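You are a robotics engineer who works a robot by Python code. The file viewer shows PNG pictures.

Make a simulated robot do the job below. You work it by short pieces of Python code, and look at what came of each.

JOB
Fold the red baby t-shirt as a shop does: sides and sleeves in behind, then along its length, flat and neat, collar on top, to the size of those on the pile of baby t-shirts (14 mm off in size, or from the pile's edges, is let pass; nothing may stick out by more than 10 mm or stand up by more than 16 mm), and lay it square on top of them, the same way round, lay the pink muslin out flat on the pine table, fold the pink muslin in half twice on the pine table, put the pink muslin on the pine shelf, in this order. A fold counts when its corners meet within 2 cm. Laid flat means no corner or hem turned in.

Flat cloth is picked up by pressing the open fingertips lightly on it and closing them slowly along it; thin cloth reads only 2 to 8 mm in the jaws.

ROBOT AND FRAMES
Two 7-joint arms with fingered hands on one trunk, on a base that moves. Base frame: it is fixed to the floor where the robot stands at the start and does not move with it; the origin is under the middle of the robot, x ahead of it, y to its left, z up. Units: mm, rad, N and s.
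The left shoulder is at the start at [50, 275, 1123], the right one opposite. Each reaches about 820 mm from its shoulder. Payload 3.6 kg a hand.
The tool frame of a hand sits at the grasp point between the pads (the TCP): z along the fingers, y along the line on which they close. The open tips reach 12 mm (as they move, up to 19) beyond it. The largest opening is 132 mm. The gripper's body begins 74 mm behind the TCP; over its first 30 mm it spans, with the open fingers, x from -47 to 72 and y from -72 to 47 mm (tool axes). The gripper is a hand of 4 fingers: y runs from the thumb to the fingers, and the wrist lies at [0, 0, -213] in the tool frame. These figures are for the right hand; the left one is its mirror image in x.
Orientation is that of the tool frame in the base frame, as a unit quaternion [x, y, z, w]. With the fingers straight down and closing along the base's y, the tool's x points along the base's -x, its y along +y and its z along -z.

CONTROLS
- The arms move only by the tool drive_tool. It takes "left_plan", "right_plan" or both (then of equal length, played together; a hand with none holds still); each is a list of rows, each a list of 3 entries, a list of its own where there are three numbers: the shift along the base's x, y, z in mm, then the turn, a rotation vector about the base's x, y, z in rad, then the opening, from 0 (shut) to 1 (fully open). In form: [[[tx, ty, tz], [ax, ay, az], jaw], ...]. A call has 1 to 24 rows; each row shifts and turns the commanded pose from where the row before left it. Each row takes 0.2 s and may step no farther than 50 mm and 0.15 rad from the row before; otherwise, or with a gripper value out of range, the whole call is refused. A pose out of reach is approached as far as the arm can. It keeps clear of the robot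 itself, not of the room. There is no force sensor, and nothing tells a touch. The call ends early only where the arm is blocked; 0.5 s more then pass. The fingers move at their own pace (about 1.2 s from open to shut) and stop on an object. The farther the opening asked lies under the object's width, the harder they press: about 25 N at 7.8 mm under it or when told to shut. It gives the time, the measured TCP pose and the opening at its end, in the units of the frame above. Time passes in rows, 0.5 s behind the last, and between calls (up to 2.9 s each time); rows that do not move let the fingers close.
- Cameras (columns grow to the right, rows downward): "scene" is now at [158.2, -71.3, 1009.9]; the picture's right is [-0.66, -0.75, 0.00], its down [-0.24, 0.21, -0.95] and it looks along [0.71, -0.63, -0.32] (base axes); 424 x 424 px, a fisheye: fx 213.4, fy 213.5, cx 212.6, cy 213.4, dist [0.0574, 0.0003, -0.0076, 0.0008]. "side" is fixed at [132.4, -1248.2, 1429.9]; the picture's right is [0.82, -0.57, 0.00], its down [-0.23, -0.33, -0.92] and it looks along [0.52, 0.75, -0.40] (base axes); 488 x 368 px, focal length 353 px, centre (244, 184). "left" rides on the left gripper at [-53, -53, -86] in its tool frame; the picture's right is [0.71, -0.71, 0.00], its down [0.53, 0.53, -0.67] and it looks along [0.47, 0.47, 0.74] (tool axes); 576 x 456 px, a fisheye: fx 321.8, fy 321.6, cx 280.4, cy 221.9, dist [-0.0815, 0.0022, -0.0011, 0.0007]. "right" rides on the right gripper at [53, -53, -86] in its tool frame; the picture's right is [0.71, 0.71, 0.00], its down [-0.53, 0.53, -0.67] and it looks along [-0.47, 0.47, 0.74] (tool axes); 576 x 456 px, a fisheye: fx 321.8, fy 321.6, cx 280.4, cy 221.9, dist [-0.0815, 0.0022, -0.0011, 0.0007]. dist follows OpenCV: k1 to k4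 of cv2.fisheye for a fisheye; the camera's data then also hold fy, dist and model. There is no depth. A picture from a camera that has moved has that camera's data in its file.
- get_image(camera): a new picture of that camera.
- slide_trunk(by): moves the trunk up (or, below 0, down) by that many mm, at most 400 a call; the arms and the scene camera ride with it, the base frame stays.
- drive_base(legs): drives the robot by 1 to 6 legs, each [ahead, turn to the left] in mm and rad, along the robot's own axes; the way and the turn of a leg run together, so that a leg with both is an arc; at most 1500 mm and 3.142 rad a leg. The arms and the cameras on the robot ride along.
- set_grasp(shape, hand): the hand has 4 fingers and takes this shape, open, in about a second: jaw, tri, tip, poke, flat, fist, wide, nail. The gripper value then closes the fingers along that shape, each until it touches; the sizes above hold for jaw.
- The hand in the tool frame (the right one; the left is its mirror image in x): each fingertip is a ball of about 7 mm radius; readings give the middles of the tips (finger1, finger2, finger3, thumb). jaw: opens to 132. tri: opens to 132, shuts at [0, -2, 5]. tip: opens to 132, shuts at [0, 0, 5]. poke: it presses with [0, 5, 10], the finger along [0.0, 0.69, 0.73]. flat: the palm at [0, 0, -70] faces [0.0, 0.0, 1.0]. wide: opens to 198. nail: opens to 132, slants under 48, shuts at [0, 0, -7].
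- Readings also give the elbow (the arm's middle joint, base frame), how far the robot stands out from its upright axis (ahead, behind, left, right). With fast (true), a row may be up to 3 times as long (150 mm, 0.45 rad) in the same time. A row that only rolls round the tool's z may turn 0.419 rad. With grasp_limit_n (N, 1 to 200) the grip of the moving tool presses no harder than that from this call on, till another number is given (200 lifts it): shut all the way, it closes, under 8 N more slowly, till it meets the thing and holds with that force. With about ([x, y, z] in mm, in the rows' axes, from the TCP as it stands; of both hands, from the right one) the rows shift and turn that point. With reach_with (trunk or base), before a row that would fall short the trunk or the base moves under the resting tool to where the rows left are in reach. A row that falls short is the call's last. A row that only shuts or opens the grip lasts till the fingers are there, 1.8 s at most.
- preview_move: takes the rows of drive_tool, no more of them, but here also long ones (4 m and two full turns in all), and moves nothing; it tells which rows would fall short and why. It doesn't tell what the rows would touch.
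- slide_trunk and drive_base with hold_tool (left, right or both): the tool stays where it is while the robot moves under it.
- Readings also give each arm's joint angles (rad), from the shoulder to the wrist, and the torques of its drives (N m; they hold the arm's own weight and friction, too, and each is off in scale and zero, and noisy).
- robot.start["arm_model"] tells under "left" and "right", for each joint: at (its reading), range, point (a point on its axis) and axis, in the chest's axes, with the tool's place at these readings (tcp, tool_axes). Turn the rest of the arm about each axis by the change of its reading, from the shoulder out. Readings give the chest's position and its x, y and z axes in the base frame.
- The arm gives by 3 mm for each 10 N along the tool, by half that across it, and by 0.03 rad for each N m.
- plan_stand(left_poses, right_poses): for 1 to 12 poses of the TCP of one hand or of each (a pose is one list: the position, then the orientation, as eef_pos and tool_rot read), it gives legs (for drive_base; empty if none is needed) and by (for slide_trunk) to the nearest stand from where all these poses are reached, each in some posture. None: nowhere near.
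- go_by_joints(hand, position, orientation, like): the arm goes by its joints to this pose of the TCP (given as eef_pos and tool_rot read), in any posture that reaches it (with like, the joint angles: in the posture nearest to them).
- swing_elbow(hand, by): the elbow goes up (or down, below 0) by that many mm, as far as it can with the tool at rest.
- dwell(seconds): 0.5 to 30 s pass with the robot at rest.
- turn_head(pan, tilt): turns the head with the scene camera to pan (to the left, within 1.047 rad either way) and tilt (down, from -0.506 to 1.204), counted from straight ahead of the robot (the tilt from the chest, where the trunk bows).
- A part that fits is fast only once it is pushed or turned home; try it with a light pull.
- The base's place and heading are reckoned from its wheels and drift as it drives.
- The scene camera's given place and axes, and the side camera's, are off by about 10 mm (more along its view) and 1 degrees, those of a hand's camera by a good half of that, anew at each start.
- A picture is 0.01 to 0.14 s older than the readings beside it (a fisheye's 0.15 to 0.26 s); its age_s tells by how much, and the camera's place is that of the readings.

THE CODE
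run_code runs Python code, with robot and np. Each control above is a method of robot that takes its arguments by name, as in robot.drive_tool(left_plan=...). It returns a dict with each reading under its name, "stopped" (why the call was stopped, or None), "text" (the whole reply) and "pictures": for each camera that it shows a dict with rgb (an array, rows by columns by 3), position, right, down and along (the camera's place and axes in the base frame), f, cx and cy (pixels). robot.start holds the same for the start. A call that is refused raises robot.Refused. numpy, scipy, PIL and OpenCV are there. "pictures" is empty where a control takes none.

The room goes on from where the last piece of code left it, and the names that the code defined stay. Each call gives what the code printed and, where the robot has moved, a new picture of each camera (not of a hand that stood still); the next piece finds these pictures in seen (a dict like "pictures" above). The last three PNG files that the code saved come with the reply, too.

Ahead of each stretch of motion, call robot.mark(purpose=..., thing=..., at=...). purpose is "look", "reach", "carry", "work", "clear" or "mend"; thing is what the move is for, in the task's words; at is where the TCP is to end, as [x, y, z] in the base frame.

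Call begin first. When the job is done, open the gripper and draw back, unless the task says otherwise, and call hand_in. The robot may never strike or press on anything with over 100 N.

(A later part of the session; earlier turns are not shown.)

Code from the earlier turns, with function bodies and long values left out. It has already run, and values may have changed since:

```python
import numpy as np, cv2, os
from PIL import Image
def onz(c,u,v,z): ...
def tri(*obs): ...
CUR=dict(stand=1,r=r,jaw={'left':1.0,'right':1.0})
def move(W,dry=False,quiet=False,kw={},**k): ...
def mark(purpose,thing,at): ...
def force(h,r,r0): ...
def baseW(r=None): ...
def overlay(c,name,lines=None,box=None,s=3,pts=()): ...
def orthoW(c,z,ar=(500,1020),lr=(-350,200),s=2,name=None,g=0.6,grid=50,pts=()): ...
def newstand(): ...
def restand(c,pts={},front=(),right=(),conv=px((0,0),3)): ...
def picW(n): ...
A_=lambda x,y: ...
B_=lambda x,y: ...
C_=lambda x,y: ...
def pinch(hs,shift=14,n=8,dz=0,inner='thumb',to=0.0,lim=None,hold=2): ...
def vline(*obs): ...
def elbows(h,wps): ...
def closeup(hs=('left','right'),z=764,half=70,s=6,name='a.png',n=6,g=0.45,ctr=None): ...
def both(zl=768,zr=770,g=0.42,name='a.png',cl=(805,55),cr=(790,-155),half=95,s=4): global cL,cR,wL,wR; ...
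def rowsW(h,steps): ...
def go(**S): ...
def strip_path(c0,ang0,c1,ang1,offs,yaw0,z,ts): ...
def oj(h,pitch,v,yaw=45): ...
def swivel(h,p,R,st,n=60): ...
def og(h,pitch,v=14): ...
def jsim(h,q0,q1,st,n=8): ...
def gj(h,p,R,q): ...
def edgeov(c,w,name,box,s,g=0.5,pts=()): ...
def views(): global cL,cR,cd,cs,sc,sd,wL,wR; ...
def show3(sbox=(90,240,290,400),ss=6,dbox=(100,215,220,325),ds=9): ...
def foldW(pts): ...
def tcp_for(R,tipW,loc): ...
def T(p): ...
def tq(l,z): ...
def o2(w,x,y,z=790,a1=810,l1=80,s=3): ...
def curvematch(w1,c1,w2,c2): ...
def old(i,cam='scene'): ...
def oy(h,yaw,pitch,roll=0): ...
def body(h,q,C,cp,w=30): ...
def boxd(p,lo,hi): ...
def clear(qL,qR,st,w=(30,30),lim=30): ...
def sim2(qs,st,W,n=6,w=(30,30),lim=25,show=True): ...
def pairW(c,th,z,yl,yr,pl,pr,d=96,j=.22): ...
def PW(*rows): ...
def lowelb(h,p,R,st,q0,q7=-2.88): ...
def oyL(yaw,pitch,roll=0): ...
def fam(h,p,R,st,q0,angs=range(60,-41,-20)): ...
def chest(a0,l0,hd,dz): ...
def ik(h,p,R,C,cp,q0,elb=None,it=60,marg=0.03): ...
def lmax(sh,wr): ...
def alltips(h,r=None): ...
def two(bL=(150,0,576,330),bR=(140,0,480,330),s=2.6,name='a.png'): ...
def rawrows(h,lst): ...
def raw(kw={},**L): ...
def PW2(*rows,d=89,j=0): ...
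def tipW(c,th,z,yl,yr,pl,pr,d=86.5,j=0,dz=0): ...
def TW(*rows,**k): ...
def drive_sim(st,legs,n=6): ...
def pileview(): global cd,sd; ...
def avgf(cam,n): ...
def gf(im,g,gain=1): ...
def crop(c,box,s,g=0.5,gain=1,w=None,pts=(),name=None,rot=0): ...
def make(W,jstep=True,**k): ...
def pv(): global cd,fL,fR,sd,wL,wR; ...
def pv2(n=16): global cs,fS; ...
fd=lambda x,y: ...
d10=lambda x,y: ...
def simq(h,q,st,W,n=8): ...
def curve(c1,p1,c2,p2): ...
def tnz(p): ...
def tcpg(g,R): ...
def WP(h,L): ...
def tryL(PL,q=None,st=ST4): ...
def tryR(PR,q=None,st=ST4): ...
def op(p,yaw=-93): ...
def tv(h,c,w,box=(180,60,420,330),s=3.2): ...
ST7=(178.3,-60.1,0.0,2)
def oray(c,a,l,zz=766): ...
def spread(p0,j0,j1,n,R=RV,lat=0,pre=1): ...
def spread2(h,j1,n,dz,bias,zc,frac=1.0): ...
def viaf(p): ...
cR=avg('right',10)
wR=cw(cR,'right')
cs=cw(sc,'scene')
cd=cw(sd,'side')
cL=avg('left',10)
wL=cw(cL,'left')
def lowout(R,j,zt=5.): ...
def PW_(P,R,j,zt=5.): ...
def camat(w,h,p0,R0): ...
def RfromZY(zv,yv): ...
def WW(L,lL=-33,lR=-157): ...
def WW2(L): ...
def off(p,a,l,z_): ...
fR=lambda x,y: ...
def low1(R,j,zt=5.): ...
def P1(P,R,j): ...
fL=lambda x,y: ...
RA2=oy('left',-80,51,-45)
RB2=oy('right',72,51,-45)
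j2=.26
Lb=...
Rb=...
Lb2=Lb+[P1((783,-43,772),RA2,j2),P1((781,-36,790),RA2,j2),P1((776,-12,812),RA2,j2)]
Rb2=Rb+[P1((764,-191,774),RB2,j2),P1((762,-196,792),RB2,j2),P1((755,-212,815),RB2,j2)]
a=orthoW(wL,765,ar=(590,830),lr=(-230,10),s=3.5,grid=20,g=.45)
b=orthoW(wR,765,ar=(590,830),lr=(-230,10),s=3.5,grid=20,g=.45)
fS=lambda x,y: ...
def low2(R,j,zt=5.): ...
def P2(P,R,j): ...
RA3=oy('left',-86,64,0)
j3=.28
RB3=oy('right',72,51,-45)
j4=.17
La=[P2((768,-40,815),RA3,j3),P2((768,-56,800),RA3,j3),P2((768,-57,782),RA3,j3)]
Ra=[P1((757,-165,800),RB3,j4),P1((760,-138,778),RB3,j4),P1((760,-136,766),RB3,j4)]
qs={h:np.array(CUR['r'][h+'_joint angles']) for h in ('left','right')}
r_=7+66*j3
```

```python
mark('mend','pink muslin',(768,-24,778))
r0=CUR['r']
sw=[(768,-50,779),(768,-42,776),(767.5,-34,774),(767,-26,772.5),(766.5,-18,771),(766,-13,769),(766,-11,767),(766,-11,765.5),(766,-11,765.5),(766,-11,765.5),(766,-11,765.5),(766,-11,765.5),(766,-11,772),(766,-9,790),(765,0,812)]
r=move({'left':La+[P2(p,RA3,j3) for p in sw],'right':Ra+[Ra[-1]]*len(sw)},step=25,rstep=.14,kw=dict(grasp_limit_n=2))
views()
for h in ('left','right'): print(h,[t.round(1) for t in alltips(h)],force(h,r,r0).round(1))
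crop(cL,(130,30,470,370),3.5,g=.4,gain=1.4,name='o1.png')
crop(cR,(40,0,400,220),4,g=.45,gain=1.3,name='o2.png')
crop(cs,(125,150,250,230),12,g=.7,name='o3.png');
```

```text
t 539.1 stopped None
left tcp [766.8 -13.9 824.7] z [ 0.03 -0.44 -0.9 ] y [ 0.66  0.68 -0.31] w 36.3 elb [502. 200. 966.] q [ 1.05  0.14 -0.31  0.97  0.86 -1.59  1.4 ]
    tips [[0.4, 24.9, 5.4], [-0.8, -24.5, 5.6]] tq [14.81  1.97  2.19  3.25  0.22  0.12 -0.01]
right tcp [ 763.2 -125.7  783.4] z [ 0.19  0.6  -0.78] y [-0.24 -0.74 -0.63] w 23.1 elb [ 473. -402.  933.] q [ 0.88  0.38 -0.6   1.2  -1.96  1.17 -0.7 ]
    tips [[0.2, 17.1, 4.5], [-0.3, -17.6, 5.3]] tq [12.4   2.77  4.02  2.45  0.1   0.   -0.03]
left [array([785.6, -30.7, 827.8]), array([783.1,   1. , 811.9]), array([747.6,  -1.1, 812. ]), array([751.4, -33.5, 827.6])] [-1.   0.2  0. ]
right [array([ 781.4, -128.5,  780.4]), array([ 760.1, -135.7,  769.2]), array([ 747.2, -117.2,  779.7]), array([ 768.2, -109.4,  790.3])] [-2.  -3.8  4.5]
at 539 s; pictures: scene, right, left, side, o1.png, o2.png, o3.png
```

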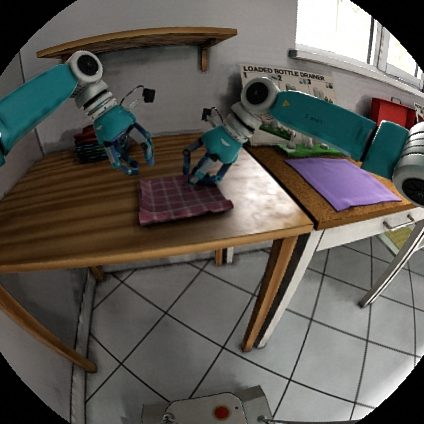

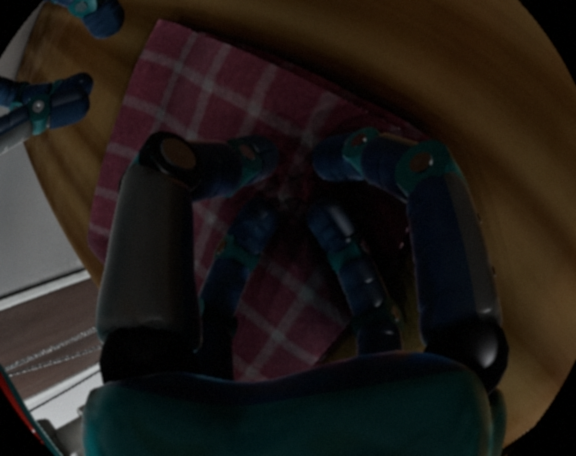

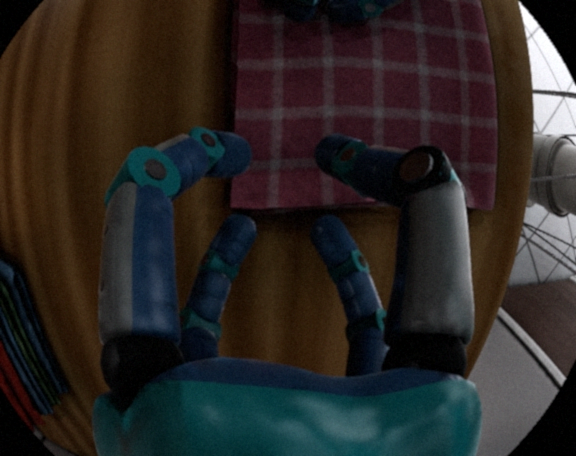

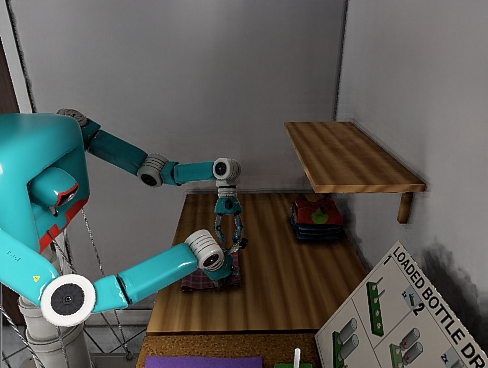

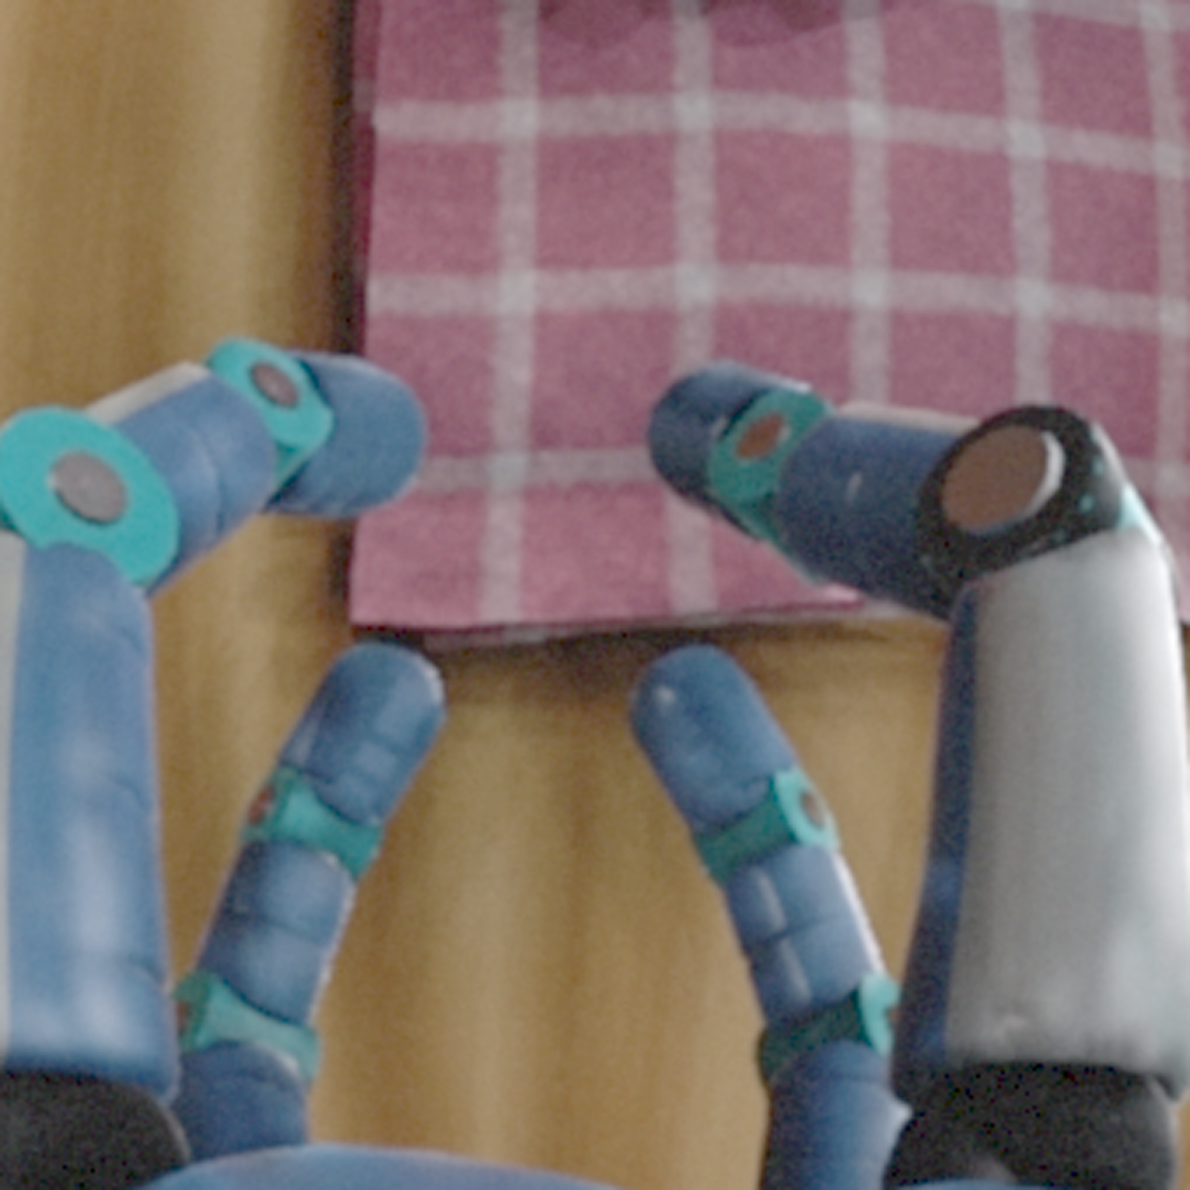

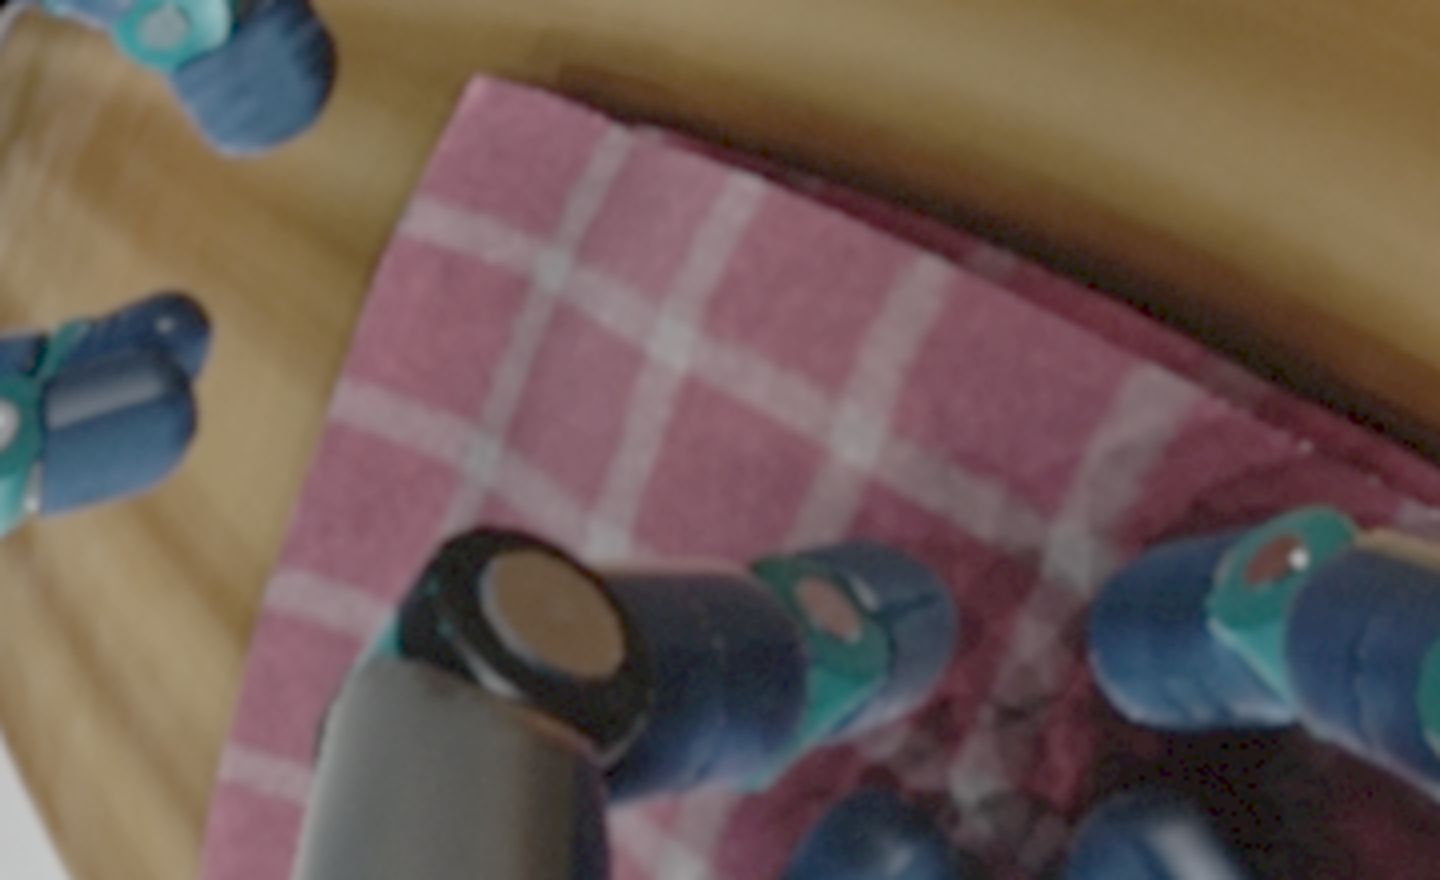

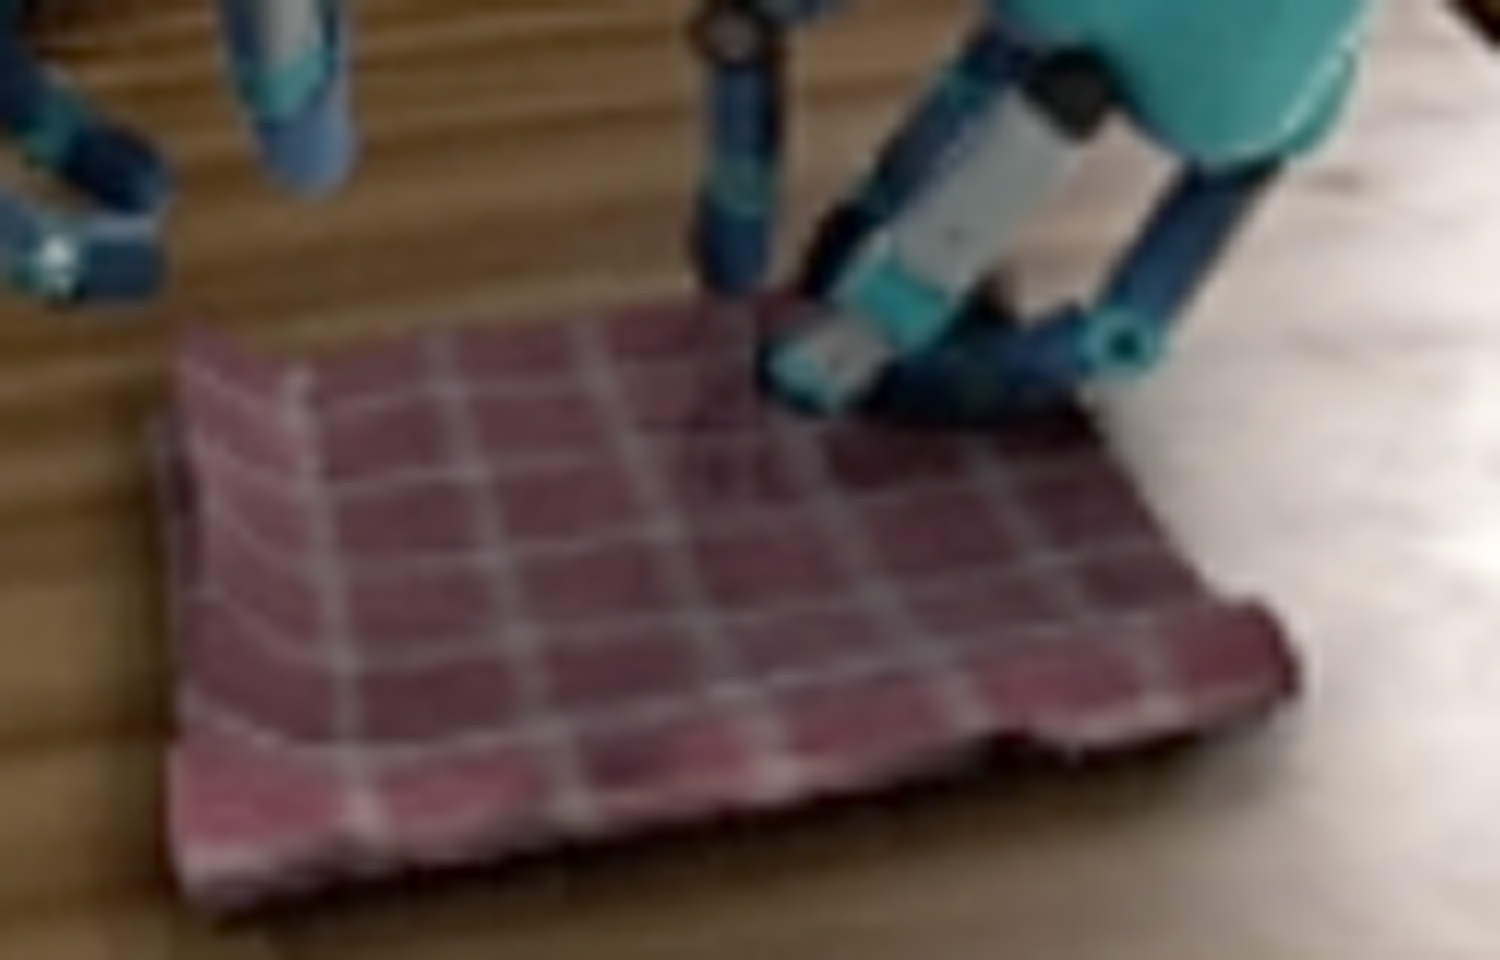

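```python
fL=lambda x,y:(wL,130+(x+.5)/3.5-.5,30+(y+.5)/3.5-.5); fR=lambda x,y:(wR,40+(x+.5)/4-.5,(y+.5)/4-.5); fS=lambda x,y:(cs,125+(x+.5)/12-.5,150+(y+.5)/12-.5)
print('corner',tri(fL(352,622),fR(480,75),fS(188,322)),tri(fL(352,622),fR(480,75)))
print('edge s1',tri(fL(500,622),fR(410,212),fS(192,375)))
print('edge s2',tri(fL(695,615),fR(335,395),fS(200,440)))
print('cross11',tri(fL(507,470),fR(552,270),fS(300,410)))
print('cross12',tri(fL(513,298),fR(678,345),fS(448,385)))
print('lower',onz(*fS(150,415),763))
crop(cL,(215,180,300,230),14,g=.35,gain=1.6,name='o1.png');
```

```text
corner (array([794.24,  -2.02, 777.45]), [3.0, 1.7, 2.0]) (array([794.24,   1.97, 772.67]), [1.0, 1.0])
edge s1 (array([772.02,  -3.84, 777.88]), [3.3, 1.5, 2.4])
edge s2 (array([743.68,  -7.39, 779.51]), [3.5, 1.6, 2.6])
cross11 (array([772.55, -24.33, 766.09]), [2.6, 2.3, 1.9])
cross12 (array([773.21, -52.17, 766.89]), [3.3, 2.5, 2.4])
lower [787.48   5.77 763.  ]
at 539 s; pictures: o1.png
```

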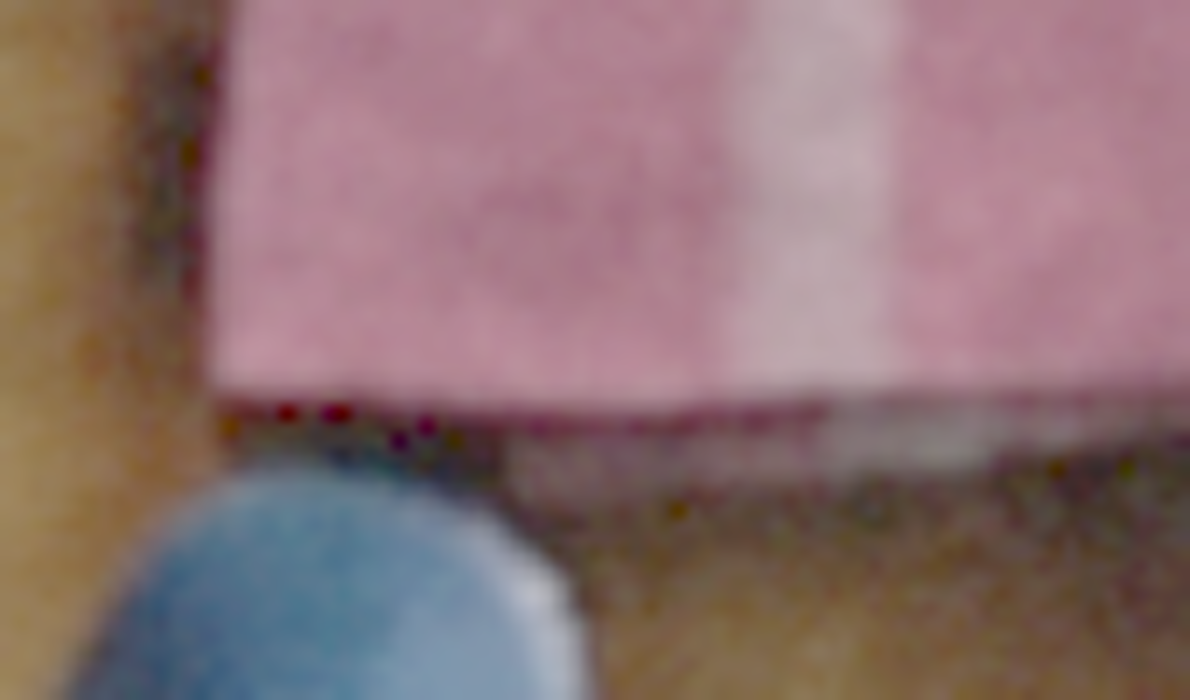

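```python
print(onz(wL,250.6,215.6,763), [onz(wL,u,v,763).round() for u,v in ((290,212),(492,209))])
RA4=oy('left',-80,43,-45); jl=.3; RB=oy('right',65,48,-45); jr=.3
La=[P1((768,18,800),RA4,jl),P1((770,22,774),RA4,jl),P1((770,9,770),RA4,jl),P1((770,-5,768.5),RA4,jl),P1((770,-6,765.5),RA4,jl)]
Ra=[P1((758,-135,785),RB3,.2),P1((705,-75,797),RB,jr),P1((684,-42,785),RB,jr),P1((683,-39,775),RB,jr),P1((683,-39,770),RB,jr)]
qs={h:np.array(CUR['r'][h+'_joint angles']) for h in ('left','right')}
_=sim2(qs,ST7,{'left':La,'right':Ra},n=4)
orthoW(wL,766,ar=(590,830),lr=(-200,40),s=4,grid=20,g=.45,name='o1.png',pts=[(683,-39,0),(770,-6,0)]);
```

```text
[782.73   8.24 763.  ] [array([761.,   5., 763.]), array([618.,  -8., 763.])]
l [771.   4. 823.] err 0 elb [465. 214. 912.] wr [743. 158. 970.] [ 0.86  0.1  -0.01  1.08  0.93 -1.5   2.05]
r [ 762. -123.  802.] err 0 elb [ 475. -403.  936.] wr [ 720. -252.  969.] [ 0.9   0.39 -0.59  1.22 -1.95  1.21 -0.67]
      {'Rfing-table': 9}
l [773.   8. 797.] err 0 elb [463. 215. 909.] wr [745. 162. 944.] [ 0.85  0.1  -0.01  1.01  0.93 -1.46  1.99]
r [712. -60. 819.] err 0 elb [ 457. -393.  909.] wr [ 651. -190.  978.] [ 0.81  0.34 -0.65  1.52 -2.19  1.18 -0.26]
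      {'Lfing-table': 7, 'Rfing-table': 22}
l [773.  -5. 793.] err 0 elb [463. 208. 910.] wr [745. 149. 940.] [ 0.86  0.08 -0.02  0.99  0.92 -1.43  1.99]
r [691. -27. 807.] err 0 elb [ 451. -375.  899.] wr [ 630. -157.  966.] [ 0.8   0.27 -0.7   1.54 -2.27  1.16 -0.19]
      {'Lfing-table': 3, 'Rfing-table': 18, 'Lfing-Rfing': 10}
l [773. -19. 792.] err 0 elb [464. 200. 912.] wr [745. 135. 938.] [ 0.87  0.06 -0.03  0.97  0.9  -1.41  2.  ]
r [690. -24. 797.] err 0 elb [ 449. -372.  895.] wr [ 629. -154.  956.] [ 0.79  0.26 -0.71  1.52 -2.28  1.14 -0.2 ]
      {'Lfing-table': 1, 'Lfing-Rfing': 5, 'Rfing-table': 8}
l [773. -20. 789.] err 0 elb [464. 199. 912.] wr [745. 134. 935.] [ 0.87  0.06 -0.03  0.96  0.9  -1.4   1.99]
r [690. -24. 792.] err 0 elb [ 447. -372.  894.] wr [ 629. -154.  951.] [ 0.78  0.26 -0.72  1.51 -2.28  1.13 -0.2 ]
      {'Lfing-table': -2, 'Lfing-Rfing': 5, 'Rfing-table': 3}
at 539 s; pictures: o1.png
```

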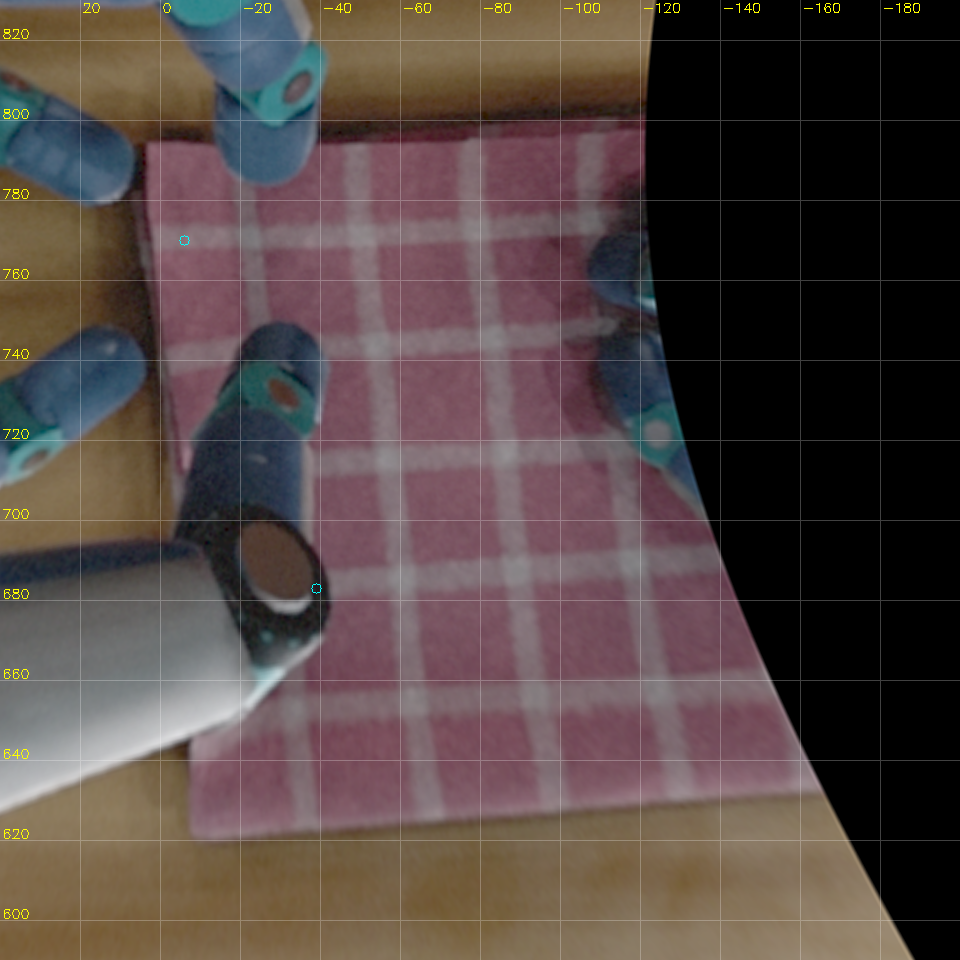

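```python
mark('mend','pink muslin',(672,-29,792))
RB=oy('right',58,48,-45)
La=[P1((769,22,800),RA4,jl),P1((772,25,774),RA4,jl),P1((772,12,770),RA4,jl),P1((772,-1,768.5),RA4,jl),P1((772,-2,765.5),RA4,jl)]
Ra=[P1((758,-135,785),RB3,.2),P1((700,-80,797),RB,jr),P1((679,-48,785),RB,jr),P1((677,-44,776),RB,jr),P1((677,-44,771),RB,jr)]
Rd=[P1(p,RB,jr) for p in [(677,-44,770),(673,-44,770),(669,-43.5,770),(666,-43,770)]]
_=sim2(qs,ST7,{'left':La[2:],'right':Ra[2:]},n=4)
r0=CUR['r']
r=move({'left':La+[La[-1]]*4,'right':Ra+Rd},step=25,rstep=.14,kw=dict(grasp_limit_n=2))
views()
for h in ('left','right'): print(h,[t.round(1) for t in alltips(h)],force(h,r,r0).round(1))
orthoW(wL,766,ar=(690,830),lr=(-190,30),s=5,grid=10,g=.4,name='o1.png')
crop(cL,(130,30,470,370),3.5,g=.4,gain=1.4,name='o2.png')
crop(cd,(165,235,255,305),14,name='o3.png');
```

```text
l [775.  -2. 793.] err 0 elb [465. 209. 912.] wr [747. 152. 940.] [ 0.86  0.09 -0.02  0.97  0.93 -1.43  1.98]
r [688. -34. 807.] err 0 elb [ 443. -378.  890.] wr [ 611. -156.  966.] [ 0.76  0.28 -0.71  1.62 -2.4   1.18 -0.02]
      {'Rfing-table': 7, 'Lfing-table': 3, 'Lfing-Rfing': 19}
l [775. -15. 792.] err 0 elb [466. 202. 914.] wr [747. 139. 938.] [ 0.87  0.07 -0.03  0.96  0.91 -1.41  1.99]
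r [686. -30. 798.] err 0 elb [ 440. -375.  886.] wr [ 609. -152.  957.] [ 0.75  0.27 -0.72  1.61 -2.41  1.16 -0.02]
      {'Lfing-table': 1, 'Rfing-table': 9, 'Lfing-Rfing': 10}
l [775. -16. 789.] err 0 elb [466. 201. 914.] wr [747. 138. 935.] [ 0.87  0.07 -0.03  0.95  0.91 -1.4   1.98]
r [686. -30. 793.] err 0 elb [ 438. -375.  885.] wr [ 609. -152.  952.] [ 0.74  0.26 -0.72  1.6  -2.42  1.15 -0.03]
      {'Lfing-table': -2, 'Rfing-table': 4, 'Lfing-Rfing': 10}
t 542.6 stopped None
left tcp [775.8 -17.  789.6] z [ 0.13 -0.72 -0.68] y [-0.12  0.67 -0.73] w 38.1 elb [468. 203. 917.] q [ 0.86  0.07 -0.05  0.97  0.93 -1.39  1.99]
    tips [[0.4, 24.9, 5.4], [0.1, -25.7, 5.6]] tq [12.1   0.9   0.49  3.37  0.2   0.05  0.05]
right tcp [674.4 -29.3 791.8] z [ 0.35  0.56 -0.75] y [-0.4  -0.63 -0.67] w 40.5 elb [ 431. -376.  882.] q [ 0.7   0.26 -0.73  1.65 -2.47  1.16 -0.01]
    tips [[0.3, 27.2, 4.8], [0.2, -27.0, 4.7]] tq [12.09 -0.43  4.32  3.58  0.04 -0.5  -0.09]
left [array([802.2, -16.1, 786.6]), array([773.2,  -4.2, 767.7]), array([749.9, -25.1, 786.3]), array([779.5, -38.3, 804.6])] [2.8 1.2 2.8]
right [array([699.1, -41. , 787.9]), array([665.6, -43.9, 770.1]), array([653.4, -12.2, 787.6]), array([686.9,  -9.6, 806.3])] [ 0.3 -4.7 -0.1]
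at 543 s; pictures: scene, right, left, side, o1.png, o2.png, o3.png
```

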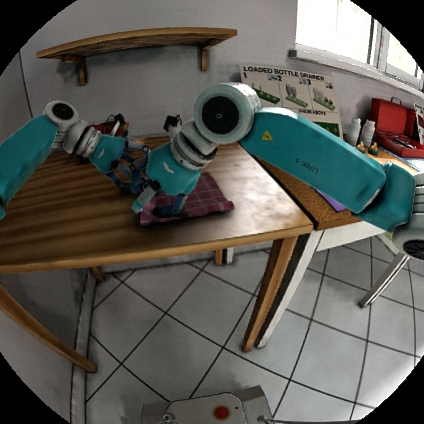

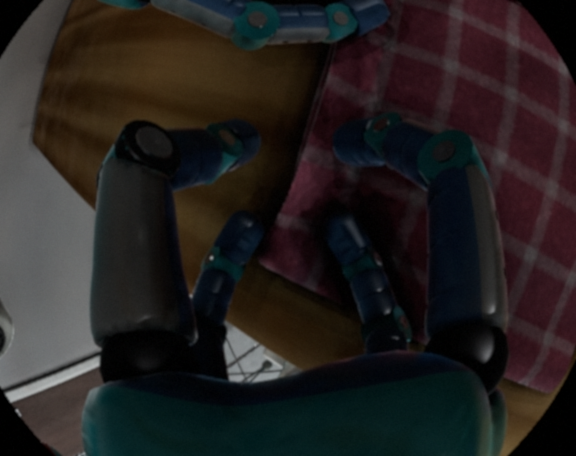

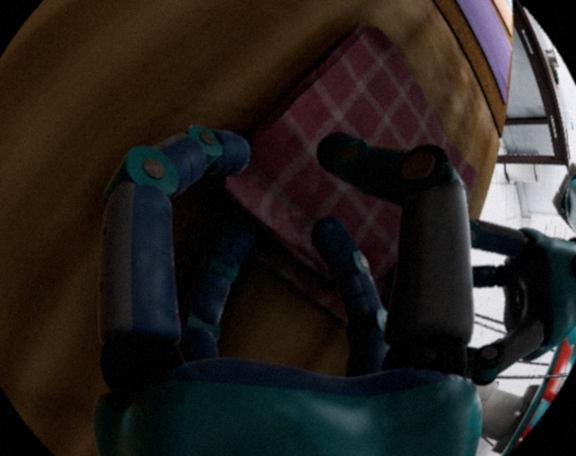

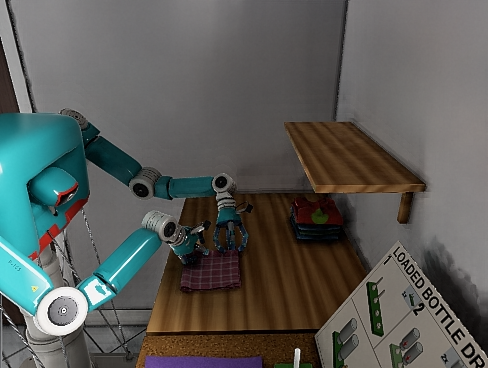

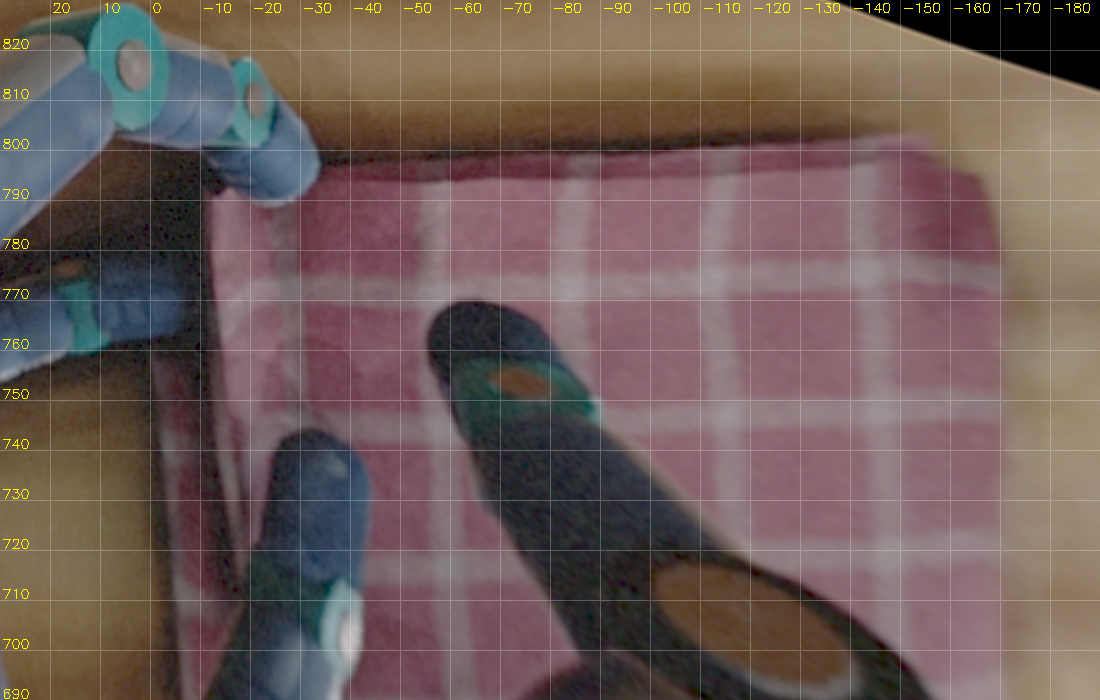

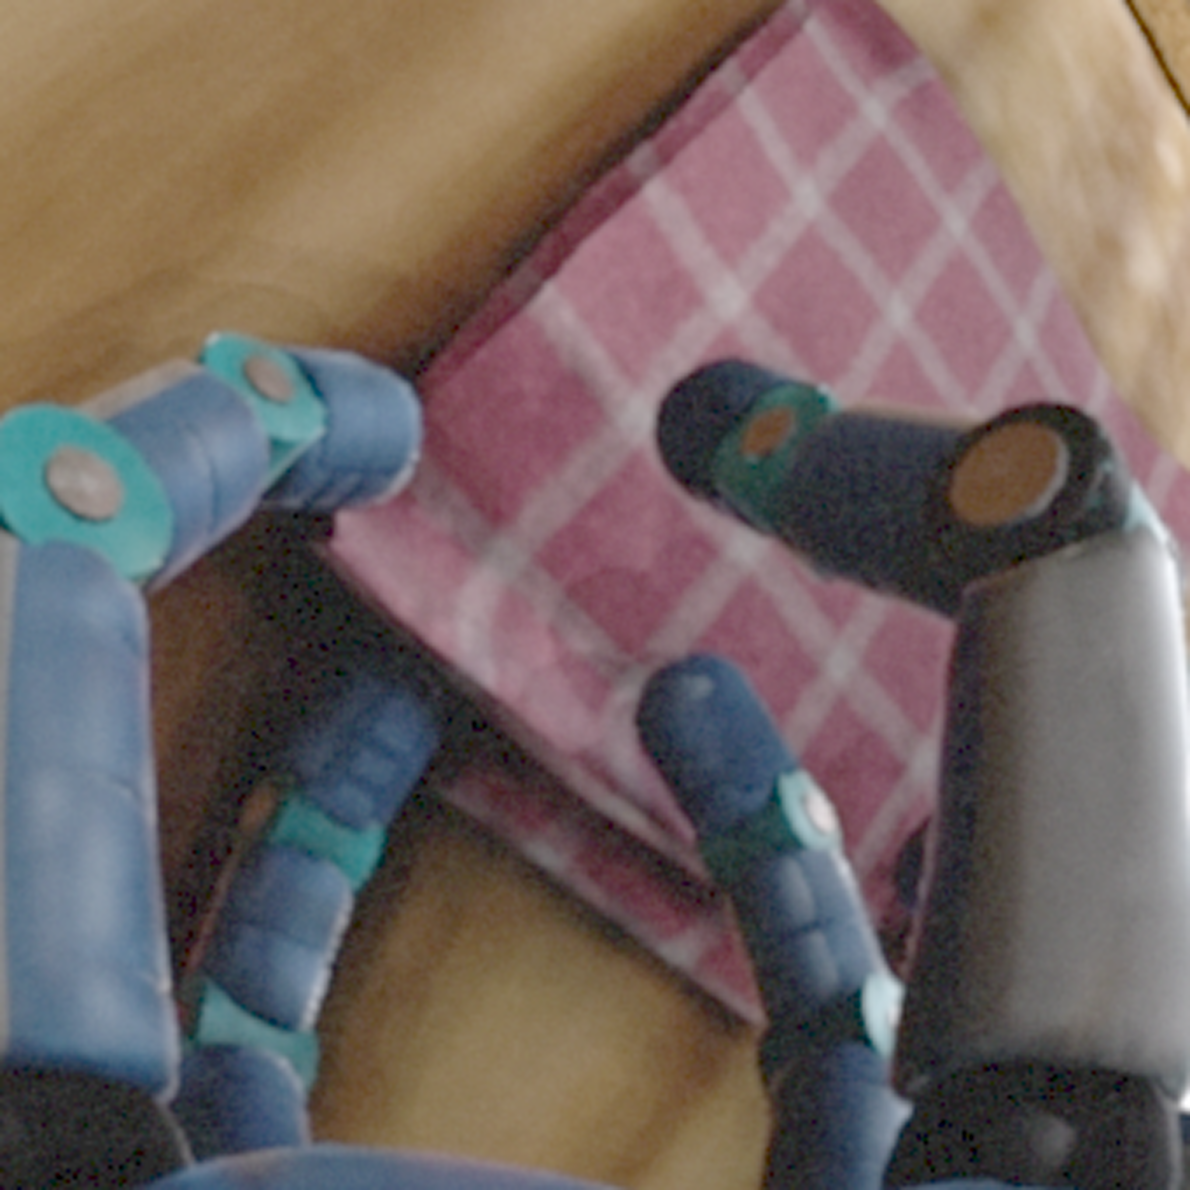

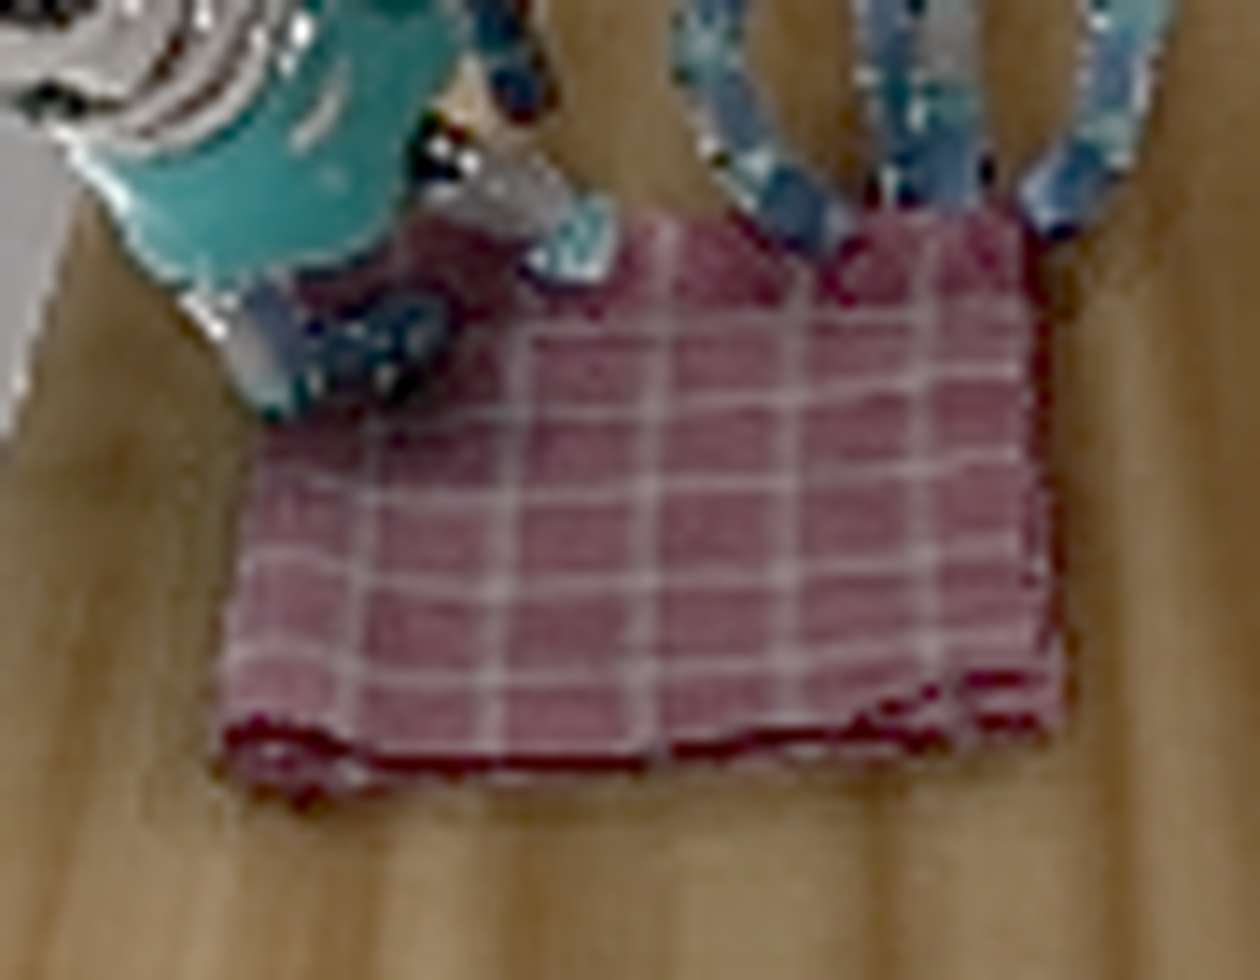

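```python
mark('mend','pink muslin',(670,-14,790))
Rd=[P1(p,RB,jr) for p in [(667,-43,777),(673,-35,779),(674,-34,773),(674,-34,768.7),(674,-34,768.7),(670,-32.5,768.7),(666,-31,768.7),(663,-30,768.7)]]
qs={h:np.array(CUR['r'][h+'_joint angles']) for h in ('left','right')}
_=sim2(qs,ST7,{'left':[La[-1]]*2,'right':[Rd[1],Rd[3]]},n=2)
r0=CUR['r']
r=raw(right=Rd,kw=dict(grasp_limit_n=2))
views()
for h in ('left','right'): print(h,[t.round(1) for t in alltips(h)],force(h,r,r0).round(1))
orthoW(wL,766,ar=(690,830),lr=(-190,30),s=5,grid=10,g=.4,name='o1.png')
crop(cL,(130,30,470,370),3.5,g=.4,gain=1.4,name='o2.png')
crop(cd,(165,235,255,305),14,name='o3.png');
```

```text
l [775. -16. 789.] err 0 elb [466. 203. 914.] wr [747. 138. 935.] [ 0.87  0.07 -0.05  0.95  0.93 -1.39  1.99]
r [682. -21. 801.] err 0 elb [ 439. -367.  884.] wr [ 605. -143.  960.] [ 0.75  0.24 -0.72  1.61 -2.44  1.18 -0.01]
      {'Lfing-table': -2, 'Rfing-table': 12, 'Lfing-Rfing': 13}
l [775. -16. 789.] err 0 elb [466. 203. 914.] wr [747. 138. 935.] [ 0.87  0.07 -0.05  0.95  0.93 -1.39  1.99]
r [683. -20. 790.] err 0 elb [ 436. -366.  882.] wr [ 606. -142.  950.] [ 0.74  0.23 -0.72  1.58 -2.45  1.15 -0.03]
      {'Lfing-table': -2, 'Rfing-table': 2, 'Lfing-Rfing': 12}
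t 544.5 stopped None
right tcp [671.5 -16.7 791.2] z [ 0.36  0.57 -0.74] y [-0.39 -0.63 -0.67] w 40.5 elb [ 433. -366.  883.] q [ 0.72  0.23 -0.75  1.63 -2.49  1.16  0.01]
    tips [[0.3, 27.2, 4.8], [0.2, -27.0, 4.7]] tq [11.02 -0.84  4.53  4.02  0.06 -0.3  -0.02]
left [array([802.3, -16.6, 787. ]), array([773.2,  -3.5, 768.3]), array([750. , -25.6, 786.7]), array([779.6, -38.9, 805. ])] [-0.1 -0.5  0.7]
right [array([696.3, -28.4, 787.4]), array([662.7, -31.2, 769.4]), array([650.6,   0.4, 787. ]), array([684. ,   2.9, 805.8])] [ 2.5  1.3 -0.6]
at 545 s; pictures: scene, right, side, o1.png, o2.png, o3.png
```

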